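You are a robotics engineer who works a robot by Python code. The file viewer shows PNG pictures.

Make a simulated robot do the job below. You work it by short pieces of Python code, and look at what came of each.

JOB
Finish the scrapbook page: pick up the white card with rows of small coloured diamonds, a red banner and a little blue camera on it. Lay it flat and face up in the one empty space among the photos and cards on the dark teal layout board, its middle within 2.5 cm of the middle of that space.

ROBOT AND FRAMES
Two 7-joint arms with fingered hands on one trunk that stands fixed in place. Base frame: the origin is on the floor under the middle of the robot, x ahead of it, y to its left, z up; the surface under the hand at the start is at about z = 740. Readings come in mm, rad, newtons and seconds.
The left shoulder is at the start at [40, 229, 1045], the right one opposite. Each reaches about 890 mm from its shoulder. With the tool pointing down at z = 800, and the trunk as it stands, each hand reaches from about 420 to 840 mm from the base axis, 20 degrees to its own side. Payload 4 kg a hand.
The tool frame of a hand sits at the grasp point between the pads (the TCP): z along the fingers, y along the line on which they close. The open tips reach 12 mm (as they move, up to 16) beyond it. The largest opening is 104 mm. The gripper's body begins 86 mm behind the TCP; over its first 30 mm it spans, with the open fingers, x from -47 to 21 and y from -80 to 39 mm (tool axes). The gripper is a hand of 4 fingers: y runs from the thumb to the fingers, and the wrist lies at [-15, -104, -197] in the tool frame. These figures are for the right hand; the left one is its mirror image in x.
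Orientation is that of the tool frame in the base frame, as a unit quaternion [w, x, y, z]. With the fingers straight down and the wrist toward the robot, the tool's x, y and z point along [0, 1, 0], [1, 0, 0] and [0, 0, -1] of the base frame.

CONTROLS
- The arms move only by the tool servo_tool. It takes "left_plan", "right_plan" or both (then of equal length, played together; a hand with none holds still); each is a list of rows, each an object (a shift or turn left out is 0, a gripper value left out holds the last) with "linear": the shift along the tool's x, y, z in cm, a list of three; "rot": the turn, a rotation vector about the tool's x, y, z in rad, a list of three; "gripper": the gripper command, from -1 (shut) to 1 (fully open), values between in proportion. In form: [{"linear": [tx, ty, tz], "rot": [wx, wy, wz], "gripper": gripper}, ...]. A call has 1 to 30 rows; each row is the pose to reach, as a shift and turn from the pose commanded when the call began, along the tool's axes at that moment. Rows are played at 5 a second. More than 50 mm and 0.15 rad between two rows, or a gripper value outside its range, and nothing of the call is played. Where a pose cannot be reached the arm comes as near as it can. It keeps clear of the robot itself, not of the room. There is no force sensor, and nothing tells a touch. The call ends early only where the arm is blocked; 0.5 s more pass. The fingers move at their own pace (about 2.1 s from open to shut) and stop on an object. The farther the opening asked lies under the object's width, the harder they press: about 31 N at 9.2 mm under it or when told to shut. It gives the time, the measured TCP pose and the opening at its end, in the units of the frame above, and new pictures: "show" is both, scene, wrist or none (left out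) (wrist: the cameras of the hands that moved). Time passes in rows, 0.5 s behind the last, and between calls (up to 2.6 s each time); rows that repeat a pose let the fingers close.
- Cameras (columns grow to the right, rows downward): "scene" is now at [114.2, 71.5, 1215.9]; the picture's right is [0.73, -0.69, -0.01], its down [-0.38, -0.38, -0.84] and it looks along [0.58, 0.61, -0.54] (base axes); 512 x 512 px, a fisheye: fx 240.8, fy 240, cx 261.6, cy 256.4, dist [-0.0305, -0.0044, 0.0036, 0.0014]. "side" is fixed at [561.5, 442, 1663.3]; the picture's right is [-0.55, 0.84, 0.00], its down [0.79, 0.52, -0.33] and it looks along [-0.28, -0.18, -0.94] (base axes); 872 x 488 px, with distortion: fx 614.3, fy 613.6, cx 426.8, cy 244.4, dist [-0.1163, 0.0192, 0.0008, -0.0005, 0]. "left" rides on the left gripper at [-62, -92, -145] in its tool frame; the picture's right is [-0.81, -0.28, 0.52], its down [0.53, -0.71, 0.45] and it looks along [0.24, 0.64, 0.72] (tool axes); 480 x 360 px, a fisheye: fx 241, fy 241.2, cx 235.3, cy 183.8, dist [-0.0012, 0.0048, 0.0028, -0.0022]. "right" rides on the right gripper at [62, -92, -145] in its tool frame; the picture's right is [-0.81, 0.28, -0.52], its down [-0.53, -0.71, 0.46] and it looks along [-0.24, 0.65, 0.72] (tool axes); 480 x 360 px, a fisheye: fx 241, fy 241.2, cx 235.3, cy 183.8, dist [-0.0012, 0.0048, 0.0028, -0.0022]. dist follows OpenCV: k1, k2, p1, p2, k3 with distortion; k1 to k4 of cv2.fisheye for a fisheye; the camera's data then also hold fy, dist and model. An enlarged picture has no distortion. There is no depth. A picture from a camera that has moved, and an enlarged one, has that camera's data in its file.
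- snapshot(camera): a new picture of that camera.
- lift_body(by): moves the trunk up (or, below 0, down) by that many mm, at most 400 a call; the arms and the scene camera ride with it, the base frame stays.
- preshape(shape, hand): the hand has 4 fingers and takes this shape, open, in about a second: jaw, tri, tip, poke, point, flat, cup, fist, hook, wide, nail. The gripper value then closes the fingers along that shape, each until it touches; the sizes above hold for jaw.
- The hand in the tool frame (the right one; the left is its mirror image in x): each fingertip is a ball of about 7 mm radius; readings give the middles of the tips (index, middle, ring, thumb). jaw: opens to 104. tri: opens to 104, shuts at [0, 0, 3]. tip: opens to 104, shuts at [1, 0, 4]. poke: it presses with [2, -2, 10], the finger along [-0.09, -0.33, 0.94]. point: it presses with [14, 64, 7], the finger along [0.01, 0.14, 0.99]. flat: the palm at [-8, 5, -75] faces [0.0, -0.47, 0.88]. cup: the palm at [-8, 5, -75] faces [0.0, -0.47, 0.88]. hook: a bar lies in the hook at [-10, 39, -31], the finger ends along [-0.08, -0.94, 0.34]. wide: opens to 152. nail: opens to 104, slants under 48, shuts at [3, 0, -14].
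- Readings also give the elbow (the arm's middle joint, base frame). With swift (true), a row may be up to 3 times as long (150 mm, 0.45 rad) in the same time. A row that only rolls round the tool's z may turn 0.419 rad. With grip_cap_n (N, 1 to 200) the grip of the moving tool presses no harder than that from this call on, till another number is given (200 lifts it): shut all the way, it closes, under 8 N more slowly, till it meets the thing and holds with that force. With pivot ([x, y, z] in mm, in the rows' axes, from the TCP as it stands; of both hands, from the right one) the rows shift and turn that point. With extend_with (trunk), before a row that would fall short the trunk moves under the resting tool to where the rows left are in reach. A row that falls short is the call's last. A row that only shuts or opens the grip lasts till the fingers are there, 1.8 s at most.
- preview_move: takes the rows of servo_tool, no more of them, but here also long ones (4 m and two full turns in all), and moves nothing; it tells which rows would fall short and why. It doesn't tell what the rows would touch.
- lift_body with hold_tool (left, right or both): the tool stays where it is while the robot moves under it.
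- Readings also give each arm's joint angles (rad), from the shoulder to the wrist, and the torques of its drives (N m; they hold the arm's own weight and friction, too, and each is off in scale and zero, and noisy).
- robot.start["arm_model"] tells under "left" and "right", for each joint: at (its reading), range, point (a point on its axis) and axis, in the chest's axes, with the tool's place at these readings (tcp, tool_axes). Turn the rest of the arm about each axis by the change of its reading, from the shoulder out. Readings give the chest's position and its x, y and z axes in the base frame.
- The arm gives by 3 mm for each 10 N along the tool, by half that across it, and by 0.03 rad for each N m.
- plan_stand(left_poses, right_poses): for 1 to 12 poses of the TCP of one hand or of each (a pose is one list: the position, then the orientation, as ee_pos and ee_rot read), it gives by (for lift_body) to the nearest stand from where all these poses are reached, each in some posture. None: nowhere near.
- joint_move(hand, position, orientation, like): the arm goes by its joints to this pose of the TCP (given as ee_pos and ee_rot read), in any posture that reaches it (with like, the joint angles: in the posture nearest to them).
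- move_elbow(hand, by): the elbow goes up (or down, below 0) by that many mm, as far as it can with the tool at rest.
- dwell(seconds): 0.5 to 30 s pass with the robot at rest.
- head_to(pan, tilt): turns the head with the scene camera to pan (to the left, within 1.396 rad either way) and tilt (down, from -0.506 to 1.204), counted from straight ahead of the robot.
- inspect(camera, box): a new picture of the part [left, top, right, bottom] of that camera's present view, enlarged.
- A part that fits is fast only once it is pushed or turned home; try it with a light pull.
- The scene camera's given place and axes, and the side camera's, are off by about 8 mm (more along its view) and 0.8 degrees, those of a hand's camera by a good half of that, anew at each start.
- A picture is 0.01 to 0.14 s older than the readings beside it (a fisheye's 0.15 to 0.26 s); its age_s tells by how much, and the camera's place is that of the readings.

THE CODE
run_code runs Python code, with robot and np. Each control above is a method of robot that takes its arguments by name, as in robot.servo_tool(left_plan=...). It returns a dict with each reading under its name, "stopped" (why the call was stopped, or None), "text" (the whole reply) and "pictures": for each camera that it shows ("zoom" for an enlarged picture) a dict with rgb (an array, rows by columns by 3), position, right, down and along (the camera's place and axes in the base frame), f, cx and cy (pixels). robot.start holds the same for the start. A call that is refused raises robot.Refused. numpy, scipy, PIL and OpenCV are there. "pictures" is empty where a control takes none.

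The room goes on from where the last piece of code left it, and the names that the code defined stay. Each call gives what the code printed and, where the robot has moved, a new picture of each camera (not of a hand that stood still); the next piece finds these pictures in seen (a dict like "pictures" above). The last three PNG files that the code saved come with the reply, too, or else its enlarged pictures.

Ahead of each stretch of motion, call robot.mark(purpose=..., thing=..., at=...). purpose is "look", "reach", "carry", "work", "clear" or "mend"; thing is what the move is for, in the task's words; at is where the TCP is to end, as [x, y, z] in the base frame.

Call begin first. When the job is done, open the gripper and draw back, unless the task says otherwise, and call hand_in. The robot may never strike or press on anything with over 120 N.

Request:
begin()

```text
The code runs in /workdir/runs/start0.
time: 0.0
left_ee_pos: [408.4, 475.0, 918.3]
left_ee_rot: [-0.001, 0.706, 0.709, 0.0]
left_width: 103.6
left_shape: jaw
left_fingertips: [[-5.6, 58.3, 2.8], [10.7, 59.0, 4.8], [27.9, 59.9, -0.3], [0.1, -59.0, 2.5]]
left_joint angles: [0.131, 1.004, 0.599, 2.152, 1.152, -1.826, 0.218]
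left_joint torques: [6.92, 14.27, 5.27, 1.76, -0.13, 0.65, -0.11]
left_elbow: [87.9, 528.4, 878.0]
right_ee_pos: [568.5, 53.5, 979.8]
right_ee_rot: [0.0, 0.707, 0.707, 0.0]
right_width: 103.7
right_shape: jaw
right_fingertips: [[6.5, 57.7, 2.8], [-10.8, 59.4, 3.6], [-27.9, 58.3, 0.2], [0.7, -59.1, 1.9]]
right_joint angles: [1.93, 0.192, -1.613, 1.583, -1.868, 1.478, -1.73]
right_joint torques: [19.1, 1.81, 7.86, -1.07, -0.65, -0.28, -0.1]
right_elbow: [361.4, -266.0, 1162.5]
trunk travel left (down, up): [-250.0, 257.0]
chest position: [12.7, 0.7, 1045.0]
chest axes: [[0.9999, 0.0004, -0.0135], [-0.0004, 1.0, 0.0], [0.0135, 0.0, 0.9999]]
head pan, tilt: [0.812, 0.559]
at 0 s; pictures: scene, right, left, side
```

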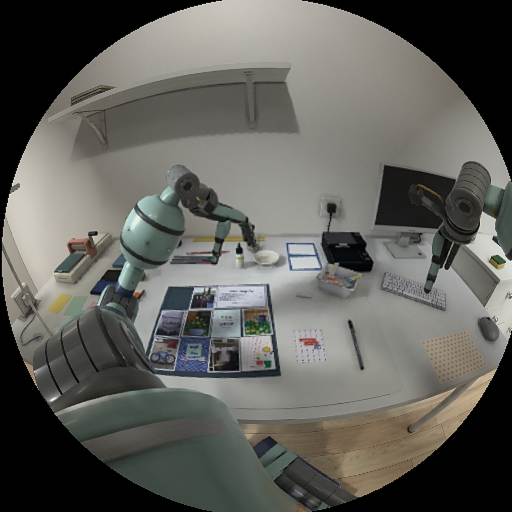

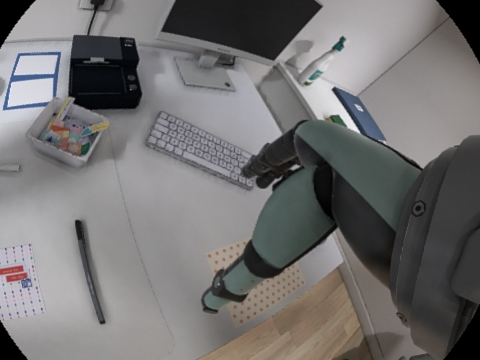

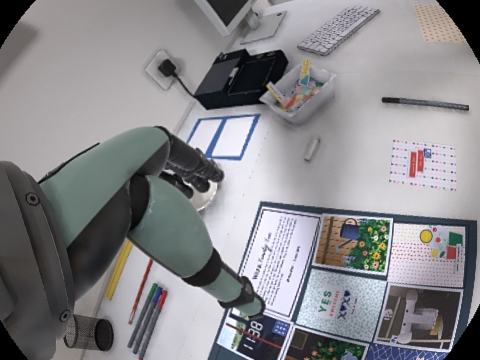

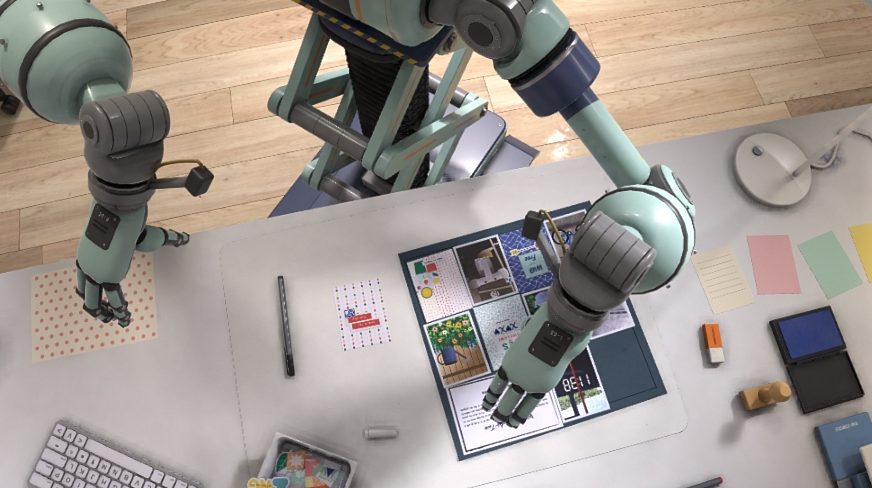

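```python
print(robot.start.keys())
for k,v in robot.start['pictures'].items():
    print(k,{a:(b if a!='rgb' else b.shape) for a,b in v.items()})
from PIL import Image
r=robot.inspect(camera='side',box=[300,240,440,380]); z1=r['pictures']['zoom']; Image.fromarray(z1['rgb']).save('a.png')
print({a:(b if a!='rgb' else b.shape) for a,b in z1.items()})
r=robot.inspect(camera='side',box=[390,180,700,480]); z2=r['pictures']['zoom']; Image.fromarray(z2['rgb']).save('b.png')
r=robot.inspect(camera='scene',box=[130,260,350,430]); z3=r['pictures']['zoom']; Image.fromarray(z3['rgb']).save('c.png')
print(robot.start['arm_model'])
```

```text
dict_keys(['stopped', 'text', 'time', 'left_ee_pos', 'left_ee_rot', 'left_width', 'left_shape', 'left_fingertips', 'left_joint angles', 'left_joint torques', 'left_elbow', 'right_ee_pos', 'right_ee_rot', 'right_width', 'right_shape', 'right_fingertips', 'right_joint angles', 'right_joint torques', 'right_elbow', 'trunk travel left (down, up)', 'chest position', 'chest axes', 'head pan, tilt', 'pictures', 'arm_model'])
scene {'position': array([ 114.2,   71.5, 1215.9]), 'right': array([ 0.7253, -0.6884, -0.0097]), 'down': array([-0.3764, -0.3847, -0.8428]), 'along': array([ 0.5764,  0.615 , -0.5381]), 'f': 240.8, 'cx': 261.6, 'cy': 256.4, 'fy': 240.0, 'dist': array([-0.0305, -0.0044,  0.0036,  0.0014]), 'model': 'fisheye', 'age_s': 0.204, 'rgb': (512, 512, 3)}
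right {'position': array([ 475.1,  119. , 1124.3]), 'right': array([ 0.2752, -0.8095,  0.5186]), 'down': array([-0.7123, -0.534 , -0.4554]), 'along': array([ 0.6456, -0.2441, -0.7236]), 'f': 241.0, 'cx': 235.3, 'cy': 183.8, 'fy': 241.2, 'dist': array([-0.0012,  0.0048,  0.0028, -0.0022]), 'model': 'fisheye', 'age_s': 0.233, 'rgb': (360, 480, 3)}
left {'position': array([ 316.3,  413. , 1062.9]), 'right': array([-0.2735, -0.8095, -0.5195]), 'down': array([-0.7155,  0.5322, -0.4527]), 'along': array([ 0.6428,  0.2478, -0.7248]), 'f': 241.0, 'cx': 235.3, 'cy': 183.8, 'fy': 241.2, 'dist': array([-0.0012,  0.0048,  0.0028, -0.0022]), 'model': 'fisheye', 'age_s': 0.218, 'rgb': (360, 480, 3)}
side {'position': array([ 561.5,  442. , 1663.3]), 'right': array([-0.5465,  0.8375,  0.    ]), 'down': array([ 0.7905,  0.5158, -0.3302]), 'along': array([-0.2765, -0.1804, -0.9439]), 'f': 614.3, 'cx': 426.8, 'cy': 244.4, 'fy': 613.6, 'dist': array([-0.1163,  0.0192,  0.0008, -0.0005,  0.    ]), 'model': 'radial', 'age_s': 0.091, 'rgb': (488, 872, 3)}
{'position': array([ 561.5,  442. , 1663.3]), 'right': array([-0.5465,  0.8375,  0.    ]), 'down': array([ 0.7905,  0.5158, -0.3302]), 'along': array([-0.2765, -0.1804, -0.9439]), 'f': 2114.4, 'cx': 633.5, 'cy': 15.1, 'age_s': 0.091, 'rgb': (487, 872, 3)}
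{'left': {'at': [0.13125, 1.00322, 0.599, 2.15147, 1.15174, -1.82631, 0.21764], 'range': [[-1.15192, 2.96706], [-0.40143, 2.56563], [-2.56563, 2.56563], [0.03491, 2.51327], [-2.86234, 2.86234], [-2.00713, 2.00713], [-3.00197, 3.00197]], 'point': [[25.9, 157.9, 0.7], [25.9, 228.9, 0.7], [33.9, 316.0, -54.3], [75.4, 528.6, -164.6], [148.8, 534.0, -89.1], [273.9, 489.1, 79.3], [308.1, 489.3, 36.2]], 'axis': [[0.0, -1.0, 0.0], [0.9896, 0.0, 0.1442], [-0.0775, -0.8432, 0.5319], [0.6583, -0.444, -0.6079], [-0.5835, 0.2092, -0.7847], [-0.1665, -0.9765, -0.1366], [-0.6215, -0.0036, 0.7834]], 'slides': [False, False, False, False, False, False, False], 'tcp': [383.3, 474.8, -115.4], 'tool_axes': [[-0.0027, 1.0, 0.0024], [0.9997, 0.0027, 0.0249], [0.0249, 0.0025, -0.9997]]}, 'right': {'at': [1.92999, 0.19146, -1.61251, 1.58354, -1.8682, 1.47864, -1.72997], 'range': [[-1.15192, 2.96706], [-0.40143, 2.56563], [-2.56563, 2.56563], [0.03491, 2.51327], [-2.86234, 2.86234], [-2.00713, 2.00713], [-3.00197, 3.00197]], 'point': [[25.9, -158.0, 0.7], [25.9, -228.9, 0.7], [120.4, -248.6, 37.6], [346.8, -264.7, 124.8], [392.9, -170.8, 138.3], [431.6, 40.1, 143.8], [465.9, 40.1, 100.8]], 'axis': [[0.0, -1.0, 0.0], [0.3641, 0.0, -0.9314], [0.9143, -0.1904, 0.3574], [-0.3564, 0.0409, 0.9334], [0.1806, 0.9832, 0.0259], [-0.7721, 0.1581, -0.6156], [0.6234, -0.0003, -0.7819]], 'slides': [False, False, False, False, False, False, False], 'tcp': [541.4, 55.0, -50.5], 'tool_axes': [[-0.0002, 1.0, -0.0006], [0.9996, 0.0002, 0.0273], [0.0273, -0.0006, -0.9996]]}}
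at 0 s; pictures: a.png, b.png, c.png
```

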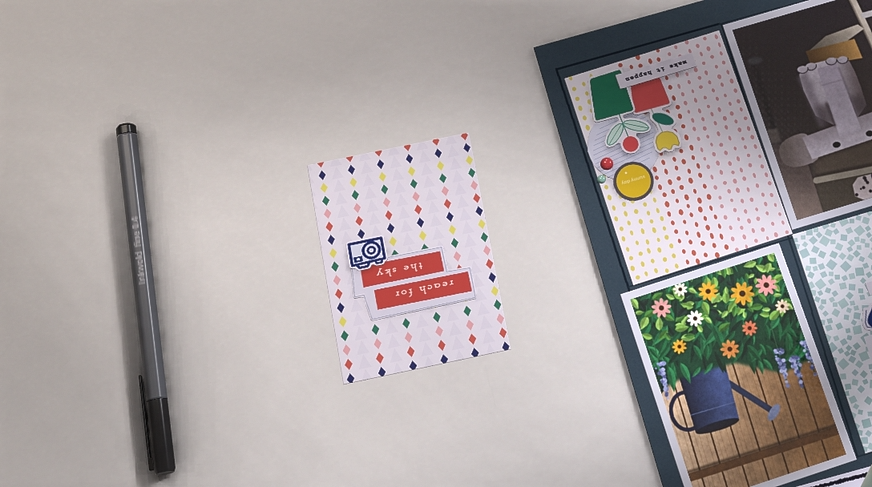

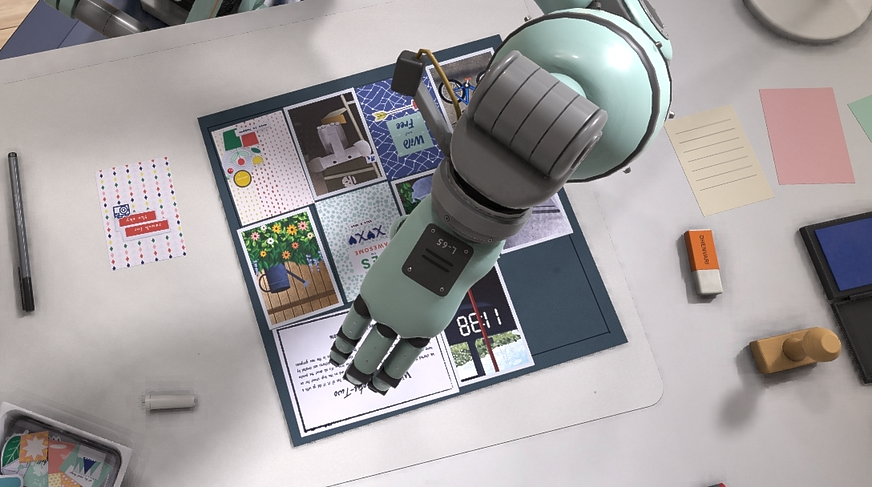

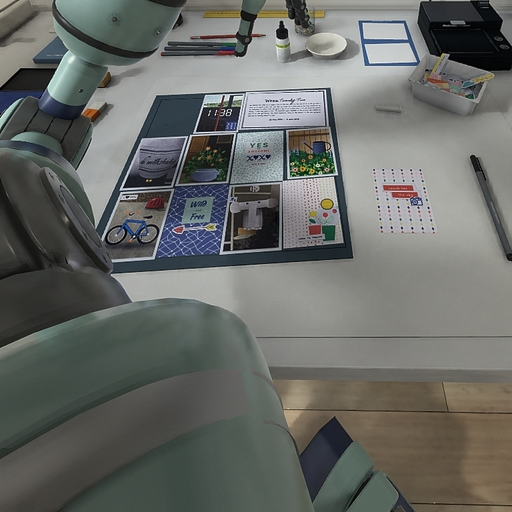

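```python
import cv2
from scipy.spatial.transform import Rotation as R
np.set_printoptions(precision=3,suppress=True,linewidth=160)
def ray(c,u,v):
    m=c.get('model')
    fy=c.get('fy',c['f'])
    K=np.array([[c['f'],0,c['cx']],[0,fy,c['cy']],[0,0,1.]])
    p=np.array([[[u,v]]],float)
    if m=='fisheye':
        xd=(u-c['cx'])/c['f']; yd=(v-c['cy'])/fy; td=np.hypot(xd,yd); t=td; k=c['dist']
        for i in range(30):
            t=td/(1+k[0]*t**2+k[1]*t**4+k[2]*t**6+k[3]*t**8)
        d=np.array([xd/td*np.sin(t),yd/td*np.sin(t),np.cos(t)])
    elif m=='radial':
        x,y=cv2.undistortPoints(p,K,np.array(c['dist']))[0,0]; d=np.array([x,y,1])
    else:
        d=np.array([(u-c['cx'])/c['f'],(v-c['cy'])/fy,1])
    w=d[0]*c['right']+d[1]*c['down']+d[2]*c['along']
    return w/np.linalg.norm(w)
def onz(c,u,v,z=740):
    w=ray(c,u,v); return c['position']+w*(z-c['position'][2])/w[2]
def proj(c,P):
    d=np.asarray(P,float)-c['position']; x,y,z=d@c['right'],d@c['down'],d@c['along']
    m=c.get('model'); fy=c.get('fy',c['f'])
    if m=='fisheye':
        r=np.hypot(x,y); t=np.arctan2(r,z); k=c['dist']; td=t*(1+k[0]*t**2+k[1]*t**4+k[2]*t**6+k[3]*t**8)
        return np.array([c['cx']+c['f']*td*x/r,c['cy']+fy*td*y/r])
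    x/=z;y/=z
    if m=='radial':
        k1,k2,p1,p2,k3=c['dist']; r2=x*x+y*y; s=1+k1*r2+k2*r2**2+k3*r2**3
        x,y=x*s+2*p1*x*y+p2*(r2+2*x*x),y*s+p1*(r2+2*y*y)+2*p2*x*y
    return np.array([c['cx']+c['f']*x,c['cy']+fy*y])
def tri(obs):
    A=np.zeros((3,3));b=np.zeros(3)
    for c,u,v in obs:
        w=ray(c,u,v);M=np.eye(3)-np.outer(w,w);A+=M;b+=M@c['position']
    P=np.linalg.solve(A,b)
    return P,[round(float(np.linalg.norm(np.cross(P-c['position'],ray(c,u,v)))),1) for c,u,v in obs]
S=robot.start['pictures']
cs=[(307,165),(468,132),(510,349),(343,384)]
c3=[(438,233),(380,234),(373,169),(421,168)]
cl=[(457,142),(457,191),(389,182),(392,140)]
for a,b,c in zip(cs,c3,cl):
    print(onz(z1,*a),onz(z3,*b),onz(S['left'],*c),tri([(z1,*a),(z3,*b),(S['left'],*c)]))
print('board')
for p in [(197,118),(500,34),(628,342),(294,446)]: print(onz(z2,*p))
print('space')
for p in [(503,251),(571,235),(611,332),(532,354)]: print(onz(z2,*p))
print('table edge')
for p in [(0,272),(200,232),(270,217),(500,173),(700,135)]: print(onz(S['side'],*p))
for p in [(275,367),(510,368),(275,380),(510,382),(270,337),(510,337)]: print(onz(z3,*p))
r=robot.inspect(camera='side',box=[190,160,450,300]); z4=r['pictures']['zoom']; Image.fromarray(z4['rgb']).save('a.png')
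r=robot.inspect(camera='scene',box=[260,310,400,440]); z5=r['pictures']['zoom']; Image.fromarray(z5['rgb']).save('b.png')
r=robot.inspect(camera='left',box=[360,110,480,220]); z6=r['pictures']['zoom']; Image.fromarray(z6['rgb']).save('c.png')
```

```text
[431.622 181.271 740.   ] [422.3   180.403 740.   ] [430.201 174.967 740.   ] (array([428.555, 179.269, 738.481]), [3.2, 4.9, 4.5])
[379.155 233.345 740.   ] [367.941 230.748 740.   ] [374.225 234.35  740.   ] (array([375.27 , 231.771, 731.473]), [2.2, 3.2, 1.9])
[450.499 304.935 740.   ] [440.649 302.775 740.   ] [446.679 308.923 740.   ] (array([448.827, 305.722, 731.354]), [2.2, 2.5, 1.4])
[502.962 252.572 740.   ] [493.709 254.167 740.   ] [500.446 258.921 740.   ] (array([502.003, 254.844, 733.696]), [3.5, 3.4, 2.2])
board
[329.378 235.472 740.   ]
[ 79.491 449.037 740.   ]
[291.988 697.8   740.   ]
[540.953 484.328 740.   ]
space
[280.    559.198 740.   ]
[229.988 607.213 740.   ]
[292.384 680.413 740.   ]
[350.925 627.467 740.   ]
table edge
[ 718.583 -301.572  740.   ]
[474.916 -55.691 740.   ]
[390.993  25.551 740.   ]
[118.694 298.73  740.   ]
[-140.672  555.052  740.   ]
[185.7   214.974 740.   ]
[351.306  55.714 740.   ]
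[179.415 206.994 740.   ]
[340.678  50.952 740.   ]
[197.595 238.431 740.   ]
[376.776  67.124 740.   ]
at 0 s; pictures: a.png, b.png, c.png
```

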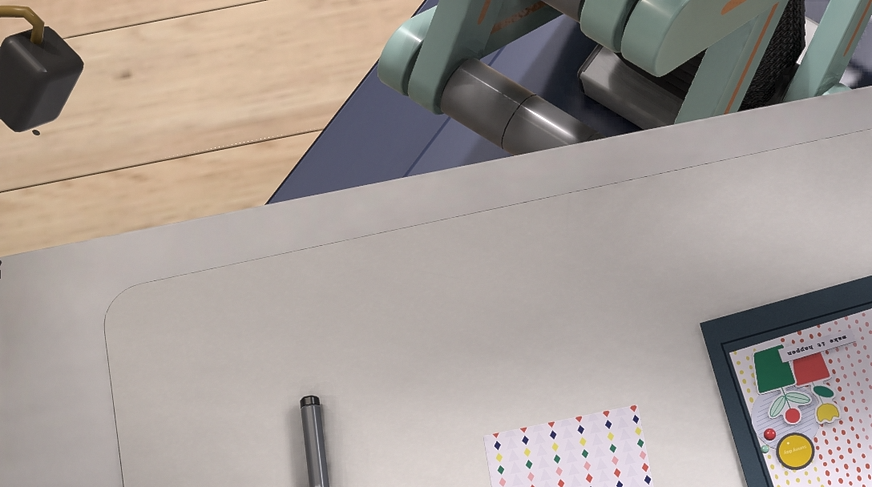

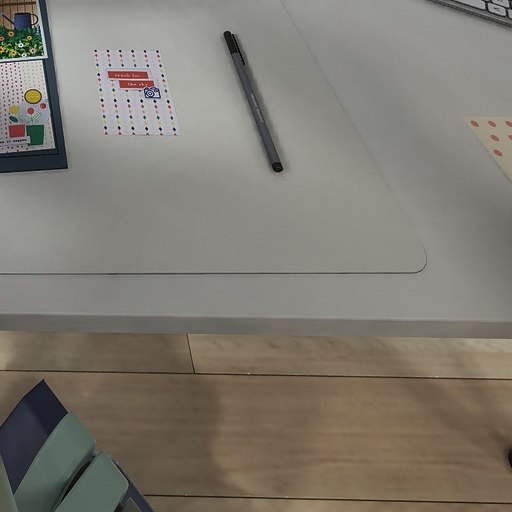

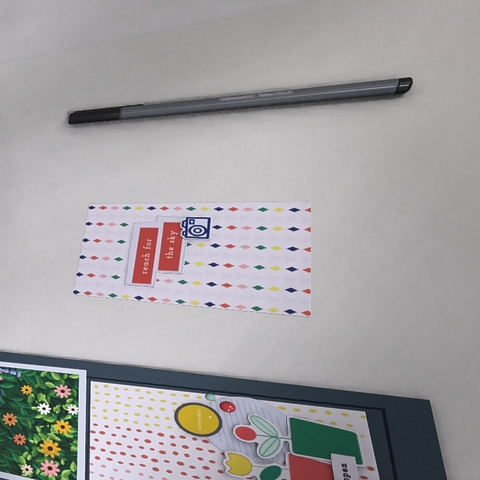

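```python
r=robot.inspect(camera='side',box=[325,275,400,357]); z7=r['pictures']['zoom']; Image.fromarray(z7['rgb']).save('a.png')
r=robot.inspect(camera='scene',box=[272,320,336,384]); z8=r['pictures']['zoom']; Image.fromarray(z8['rgb']).resize((1024,1024),Image.LANCZOS).save('b.png')
r=robot.inspect(camera='left',box=[385,130,465,210]); z9=r['pictures']['zoom']; Image.fromarray(z9['rgb']).resize((960,960),Image.LANCZOS).save('c.png')
print(z7['f'],z8['f'],z9['f'])
```

```text
3616.4 1471.6 666.7
at 0 s; pictures: a.png, b.png, c.png
```

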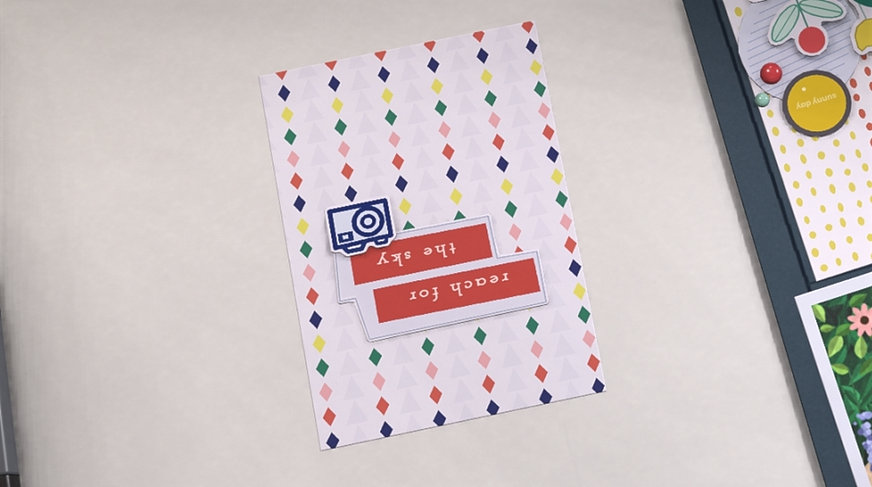

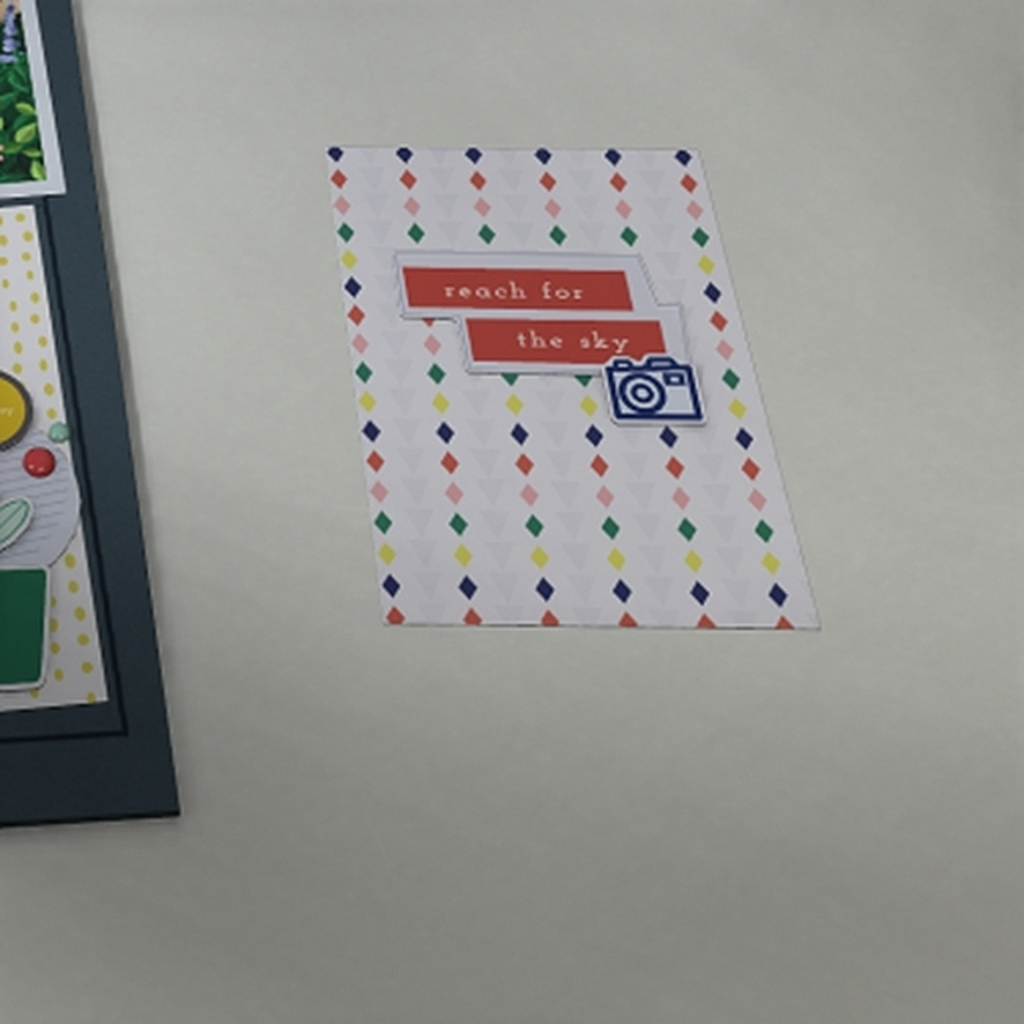

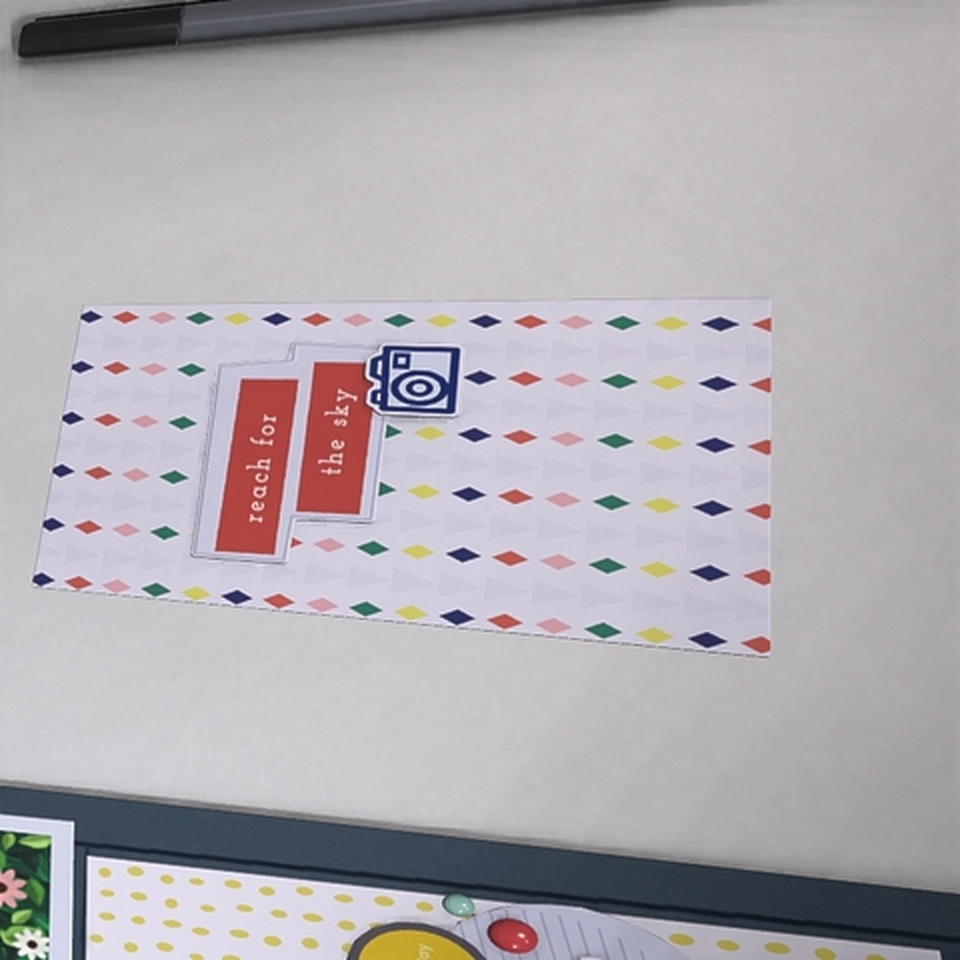

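```python
r=robot.inspect(camera='scene',box=[185,180,275,270]); zz=r['pictures']['zoom']; Image.fromarray(zz['rgb']).resize((1024,1024),Image.LANCZOS).save('a.png')
r=robot.inspect(camera='side',box=[60,190,210,340]); zz=r['pictures']['zoom']; Image.fromarray(zz['rgb']).save('b.png')
r=robot.inspect(camera='left',box=[100,115,300,335]); zz=r['pictures']['zoom']; Image.fromarray(zz['rgb']).resize((960,960),Image.LANCZOS).save('c.png')
```

```text
at 0 s; pictures: a.png, b.png, c.png
```

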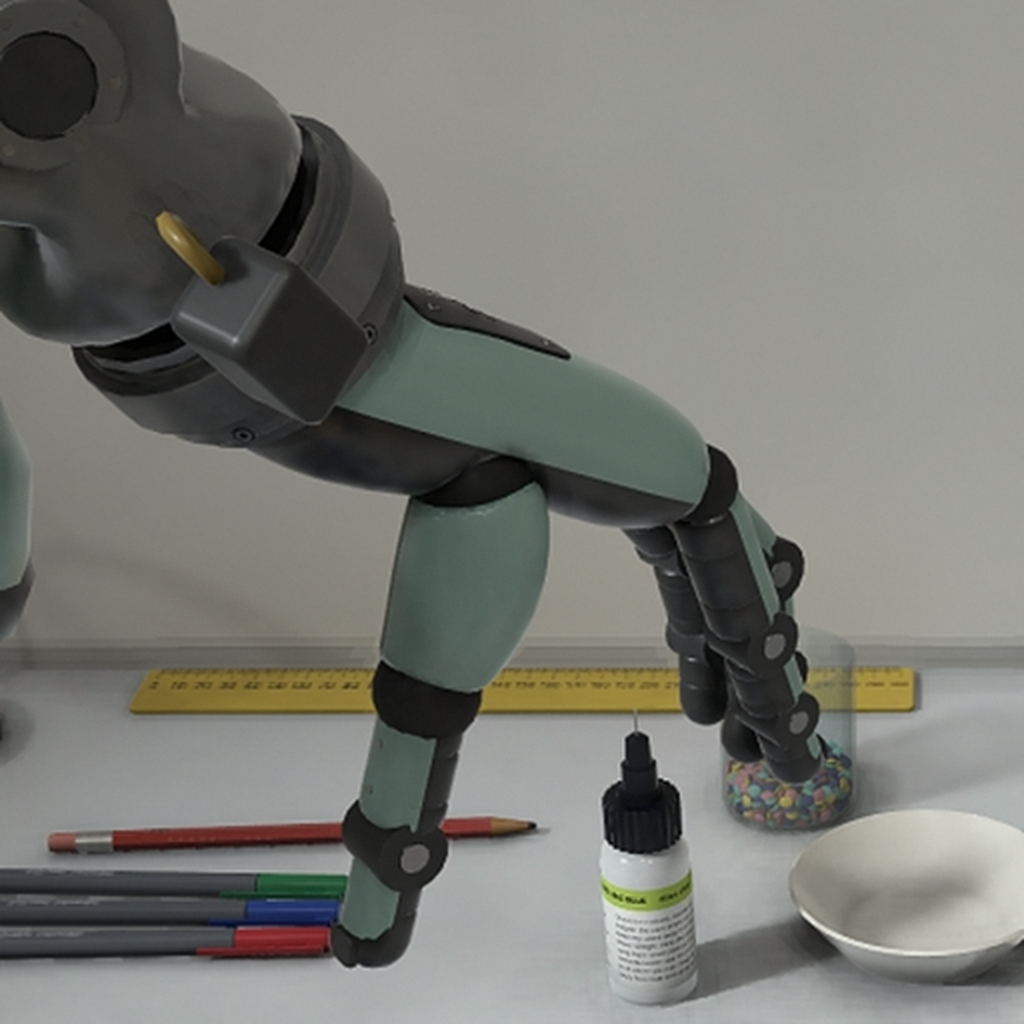

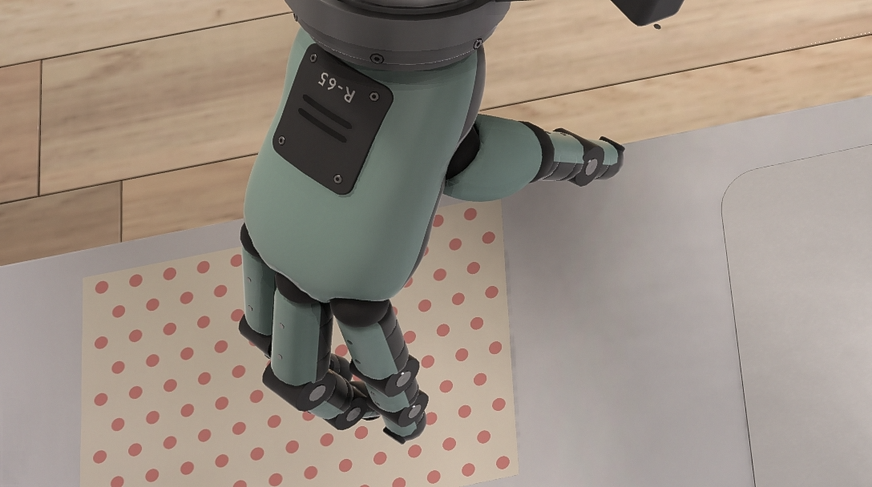

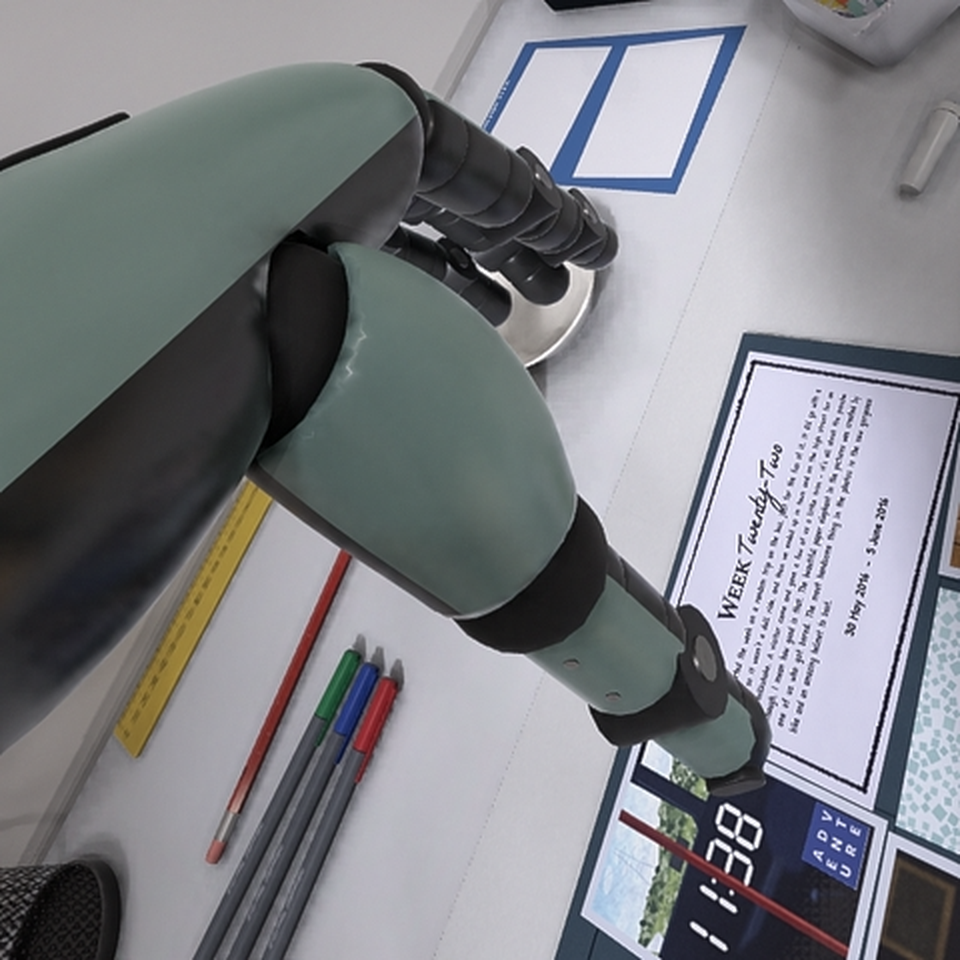

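```python
r=robot.inspect(camera='side',box=[565,310,685,425]); z10=r['pictures']['zoom']; Image.fromarray(z10['rgb']).save('a.png')
r=robot.inspect(camera='scene',box=[145,270,215,330]); z11=r['pictures']['zoom']; Image.fromarray(z11['rgb']).resize((1024,1024),Image.LANCZOS).save('b.png')
r=robot.inspect(camera='side',box=[220,0,620,230]); z12=r['pictures']['zoom']; Image.fromarray(z12['rgb']).save('c.png')
```

```text
at 0 s; pictures: a.png, b.png, c.png
```

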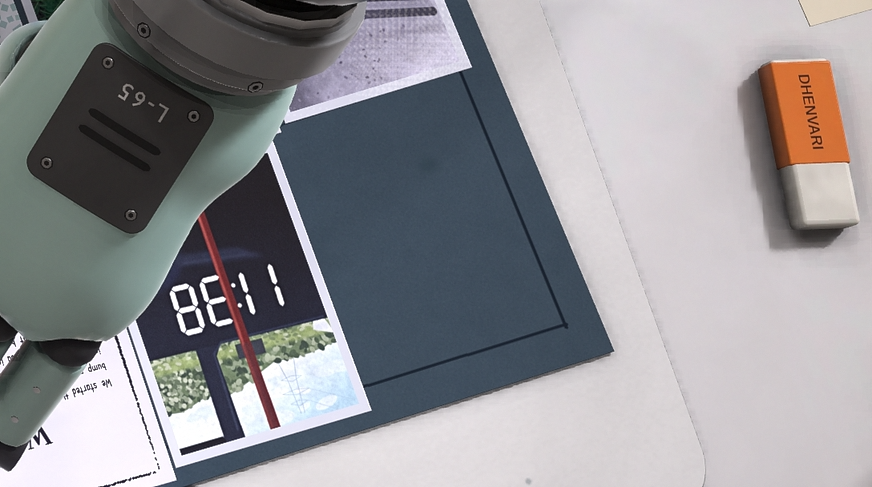

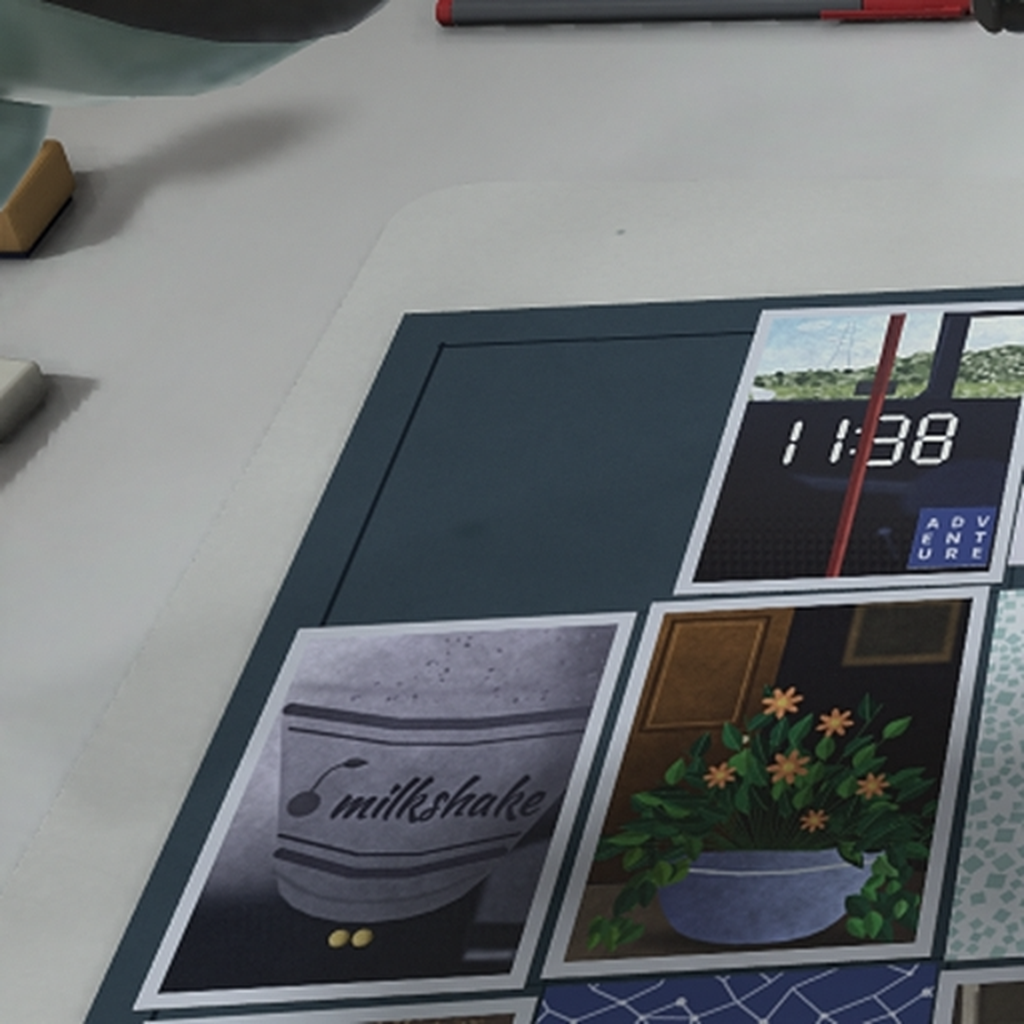

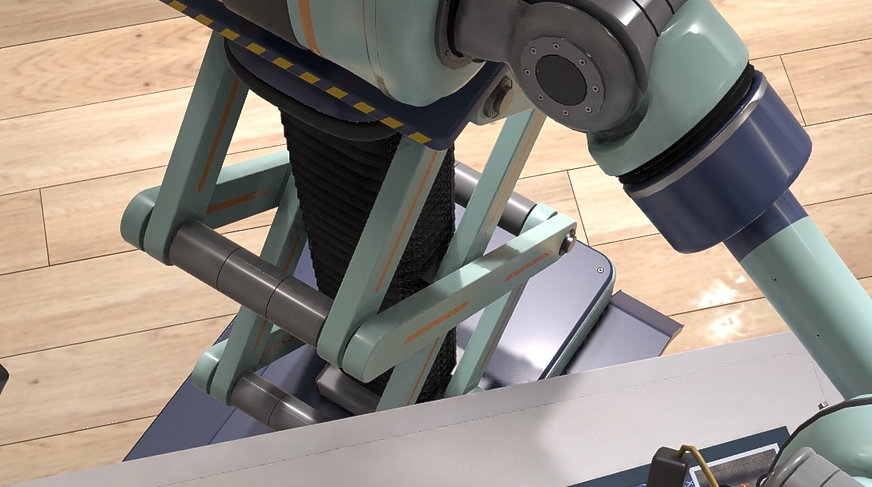

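```python
AM=robot.start['arm_model']['left']
def fk(q,chest=None,axes=None):
    chest=np.array(robot.start['chest position'] if chest is None else chest,float)
    A=np.array(robot.start['chest axes'] if axes is None else axes,float).T
    Rm=np.eye(3);T=np.zeros(3);pts=[]
    for i in range(7):
        a=np.array(AM['axis'][i]);a/=np.linalg.norm(a);p=np.array(AM['point'][i])
        pts.append(Rm@p+T)
        Ri=R.from_rotvec(a*(q[i]-AM['at'][i])).as_matrix()
        T=T+Rm@(p-Ri@p);Rm=Rm@Ri
    P=Rm@np.array(AM['tcp'])+T;O=Rm@np.array(AM['tool_axes']).T
    return chest+A@P,A@O,[chest+A@x for x in pts]
print(fk(AM['at'])[:2])
def q2R(q): return R.from_quat([q[1],q[2],q[3],q[0]]).as_matrix()
def R2q(M):
    x=R.from_matrix(M).as_quat();return [float(x[3]),float(x[0]),float(x[1]),float(x[2])]
R0=np.array([[0,1,0],[1,0,0],[0,0,-1.]])
def ori(yaw,pitch=0,roll=0):
    # yaw of tool y; pitch>0: tool z toward +y (thumb low); roll>0: +x side (ring finger, left hand) high
    return R.from_euler('z',yaw,degrees=True).as_matrix()@R0@R.from_euler('x',-pitch,degrees=True).as_matrix()@R.from_euler('y',roll,degrees=True).as_matrix()
print(ori(-45,12,0),ori(-45,0,15))
th=np.radians(45);N=np.array([np.cos(th),np.sin(th),0]);T_=np.array([-np.sin(th),np.cos(th),0])
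def nt(n,t,z): return N*n+T_*t+np.array([0,0,z])
def tont(P): return np.array([P@N,P@T_,P[2]])
poses=[(nt(495,-198,762),ori(-45,12,0)),(nt(315,-198,762),ori(-45,12,0)),(nt(268,-138,740),ori(-45,0,15)),(nt(615,235,755),ori(-41,0,15))]
r=robot.plan_stand(left_poses=[list(map(float,p))+R2q(o) for p,o in poses]);print(r['text'])
from scipy.optimize import least_squares
lo=np.array([a for a,b in AM['range']]);hi=np.array([b for a,b in AM['range']])
def ik(P,O,q0,dz=0,w=0.02):
    ch=np.array(robot.start['chest position'])+[0,0,dz]
    def f(q):
        p,o,_=fk(q,ch);return np.r_[(p-P)/100,R.from_matrix(o@O.T).as_rotvec(),w*(q-q0)]
    s=least_squares(f,np.clip(q0,lo+.021,hi-.021),bounds=(lo+.02,hi-.02));p,o,pts=fk(s.x,ch)
    return s.x,np.linalg.norm(p-P),pts
for dz in [0,80,160,240]:
    q=np.array(AM['at']);print('dz',dz)
    for P,O in poses:
        q,e,pts=ik(P,O,q,dz);print(q,round(e,1),pts[3].round(),pts[5].round())
def rows_from(P0,O0,way):
    out=[]
    for w in way:
        d={'linear':[float(x) for x in O0.T@(np.array(w[0])-P0)/10],'rot':[float(x) for x in R.from_matrix(O0.T@w[1]).as_rotvec()]}
        if len(w)>2 and w[2] is not None:d['gripper']=float(w[2])
        out.append(d)
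    return out
P0=np.array(robot.start['left_ee_pos']);O0=q2R(robot.start['left_ee_rot'])
r=robot.preview_move(left_plan=rows_from(P0,O0,poses[:3]+[(nt(400,-100,790),poses[2][1])]+poses[3:]));print(r['text'])
```

```text
(array([394.214, 475.653, 924.437]), array([[-0.003,  1.   ,  0.011],
       [ 1.   ,  0.003,  0.003],
       [ 0.002,  0.011, -1.   ]]))
[[ 0.707  0.692  0.147]
 [ 0.707 -0.692 -0.147]
 [ 0.     0.208 -0.978]] [[ 0.683  0.707  0.183]
 [ 0.683 -0.707  0.183]
 [ 0.259  0.    -0.966]]
by: 100.0
dz 0
[ 0.256  0.531 -0.068  2.074  0.991 -1.403 -0.331] 0.0 [143. 402. 765.] [399. 322. 933.]
[ 0.08   0.351 -0.312  2.493  0.625 -1.55  -0.047] 2.3 [ 94. 339. 722.] [282. 197. 934.]
[ 0.612  0.493 -1.049  2.493  0.564 -1.987  0.527] 16.2 [232. 370. 795.] [253.  95. 953.]
[-0.142  0.551  1.148  1.868  1.166 -1.928 -1.311] 0.0 [ 11. 434. 768.] [166. 642. 950.]
dz 80
[ 0.132  0.487 -0.089  1.959  0.946 -1.236 -0.487] 0.0 [109. 388. 826.] [399. 322. 933.]
[-0.151  0.289 -0.29   2.375  0.506 -1.3   -0.265] 0.0 [ 17. 320. 792.] [272. 195. 933.]
[-0.277  0.241 -0.561  2.493 -0.063 -1.505 -0.268] 7.7 [-29. 296. 793.] [200. 130. 935.]
[-0.323  0.513  1.034  1.769  1.211 -1.638 -1.418] 0.0 [-38. 422. 848.] [166. 642. 950.]
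dz 160
[ 0.064  0.426 -0.11   1.788  0.94  -1.08  -0.667] 0.0 [ 89. 369. 893.] [399. 322. 933.]
[-0.267  0.211 -0.251  2.179  0.513 -1.089 -0.485] 0.0 [-22. 294. 871.] [272. 195. 933.]
[-0.502  0.128 -0.399  2.315 -0.04  -1.116 -0.49 ] 0.0 [-102.  262.  891.] [187. 140. 935.]
[-0.428  0.525  0.875  1.611  1.275 -1.366 -1.536] 0.0 [-63. 423. 937.] [166. 642. 950.]
dz 240
[ 0.049  0.345 -0.111  1.559  0.977 -0.947 -0.894] 0.0 [ 85. 343. 962.] [399. 322. 933.]
[-0.307  0.12  -0.199  1.94   0.581 -0.914 -0.731] 0.0 [-37. 265. 950.] [272. 195. 933.]
[-0.558 -0.036 -0.255  2.064  0.043 -0.864 -0.748] 0.0 [-119.  209.  978.] [187. 140. 934.]
[-0.375  0.505  0.765  1.388  1.283 -1.222 -1.716] 0.0 [ -48.  415. 1006.] [166. 642. 950.]
left hand would fall short: row 2, 3, 4, 5 (row 2: joint 4 at its end (1 is at the shoulder); short by 11.0 mm and 0.0 rad; another posture of the arm reaches the last pose; with extend_with the robot looks for a place from which the rows are in reach)
left fingertips at the last pose, as now bent (base frame): [[307.0, 560.0, 751.0], [319.0, 572.0, 755.0], [330.0, 583.0, 763.0], [223.0, 641.0, 754.0]]
at 0 s; pictures: scene, side
```

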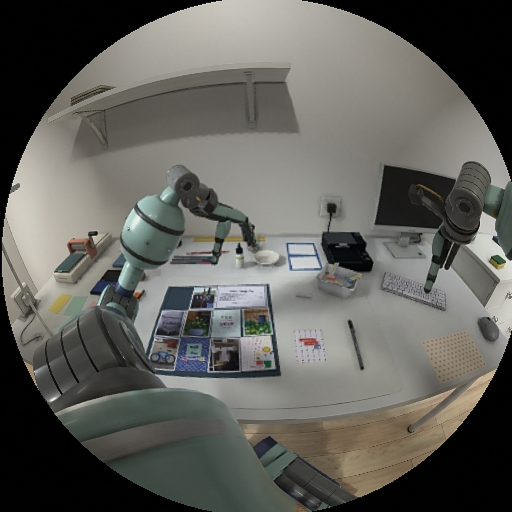

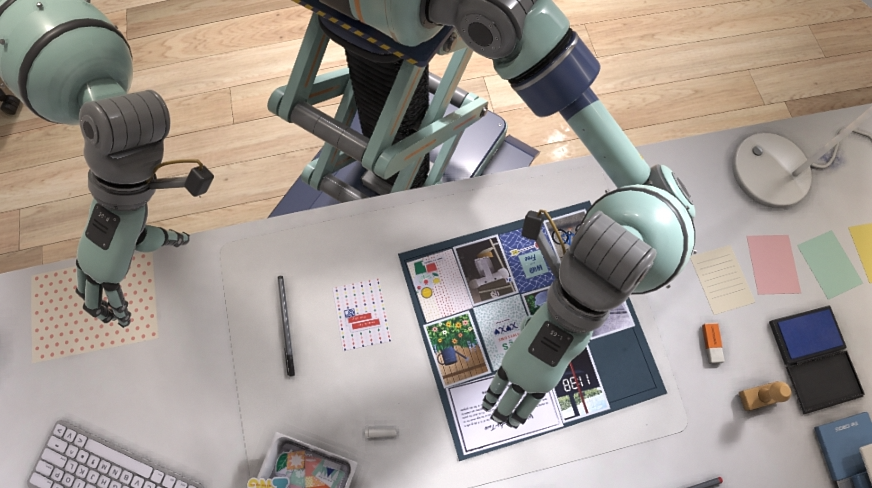

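```python
def ony(c,u,v,y=0):
    w=ray(c,u,v); return c['position']+w*(y-c['position'][1])/w[1]
print('upper front bar',ony(z12,245,281),'lower',ony(z12,277,408),'platform front',ony(z12,300,75))
for nm,c,pts in [('side space',z10,[(287,123),(461,70),(566,326),(362,386),(613,351),(372,410),(471,67)]),('scene space',z11,[(673,592),(328,624),(442,345),(754,332),(406,314),(762,310),(299,629),(637,613)])]:
    print(nm)
    for p in pts: print(p,tont(onz(c,*p,742)))
for nm,c,pts in [('side',z7,[(259,75),(533,20),(606,391),(321,450)]),('scene',z8,[(821/2,630/2),(384/2,625/2),(327/2,147/2),(698/2,150/2)]),('left',z9,[(771/2,297/2),(770/2,656/2),(32/2,586/2),(83/2,305/2)])]:
    print(nm,[tont(onz(c,*p)).round(1) for p in pts])
print('edge side',[tont(onz(z4,*p)).round(1) for p in [(0,256),(265,204),(510,156),(871,86)]])
print('mat side',[tont(onz(z4,*p)).round(1) for p in [(145,284),(500,205),(871,129)]])
print('edge scene',[tont(onz(z5,*p)).round(1) for p in [(0,313),(250,317),(510,321)]])
print('mat scene',[tont(onz(z5,*p)).round(1) for p in [(0,274),(250,273),(405,272)]])
print('pen',tont(onz(z1,127,125,745)),tont(onz(z1,162,476,745)))
print(onz(z11,762/2,310/2,742))
for p in [(673,592),(328,624),(442,345),(754,332),(406,314),(762,310),(299,629),(637,613)]: print(p,tont(onz(z11,p[0]/2,p[1]/2,742)))
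```

```text
upper front bar [203.609   0.    722.437] lower [212.052   0.    475.867] platform front [ 93.728   0.    871.944]
side space
(287, 123) [596.473 195.016 742.   ]
(461, 70) [590.742 264.635 742.   ]
(566, 326) [688.132 272.237 742.   ]
(362, 386) [693.129 193.566 742.   ]
(613, 351) [700.026 285.932 742.   ]
(372, 410) [701.857 194.545 742.   ]
(471, 67) [590.427 268.661 742.   ]
scene space
(673, 592) [447.49   26.861 742.   ]
(328, 624) [432.484 149.041 742.   ]
(442, 345) [563.5   138.709 742.   ]
(754, 332) [573.279   3.62  742.   ]
(406, 314) [581.243 158.995 742.   ]
(762, 310) [586.297   0.707 742.   ]
(299, 629) [430.364 158.832 742.   ]
(637, 613) [438.937  38.99  742.   ]
side [array([ 433.3, -176.7,  740. ]), array([ 433.3, -103.2,  740. ]), array([ 534.4, -102.8,  740. ]), array([ 534.3, -176.7,  740. ])]
scene [array([ 425.8, -171.8,  740. ]), array([425.2, -97.7, 740. ]), array([525.8, -97.2, 740. ]), array([ 526.4, -170.8,  740. ])]
left [array([ 432.8, -173. ,  740. ]), array([432.1, -98.1, 740. ]), array([534.3, -97.2, 740. ]), array([ 535. , -172.2,  740. ])]
edge side [array([ 295.6, -392.8,  740. ]), array([ 295. , -263.3,  740. ]), array([ 294.5, -141.5,  740. ]), array([294.1,  41.7, 740. ])]
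mat side [array([ 324.6, -325.2,  740. ]), array([ 319.3, -150.5,  740. ]), array([317. ,  36.5, 740. ])]
edge scene [array([284.2,  -6.1, 740. ]), array([ 286.1, -189. ,  740. ]), array([ 288. , -375.9,  740. ])]
mat scene [array([308.8,  -4.6, 740. ]), array([ 313.8, -198.4,  740. ]), array([ 317.1, -318.2,  740. ])]
pen [ 399.656 -253.216  745.   ] [ 558.067 -258.617  745.   ]
[346.388 628.474 742.   ]
(673, 592) [591.591 193.268 742.   ]
(328, 624) [580.614 267.734 742.   ]
(442, 345) [674.711 276.468 742.   ]
(754, 332) [680.817 199.193 742.   ]
(406, 314) [686.444 290.032 742.   ]
(762, 310) [689.331 199.465 742.   ]
(299, 629) [579.015 273.636 742.   ]
(637, 613) [585.077 199.467 742.   ]
at 0 s; pictures: none, as the robot has not moved
```

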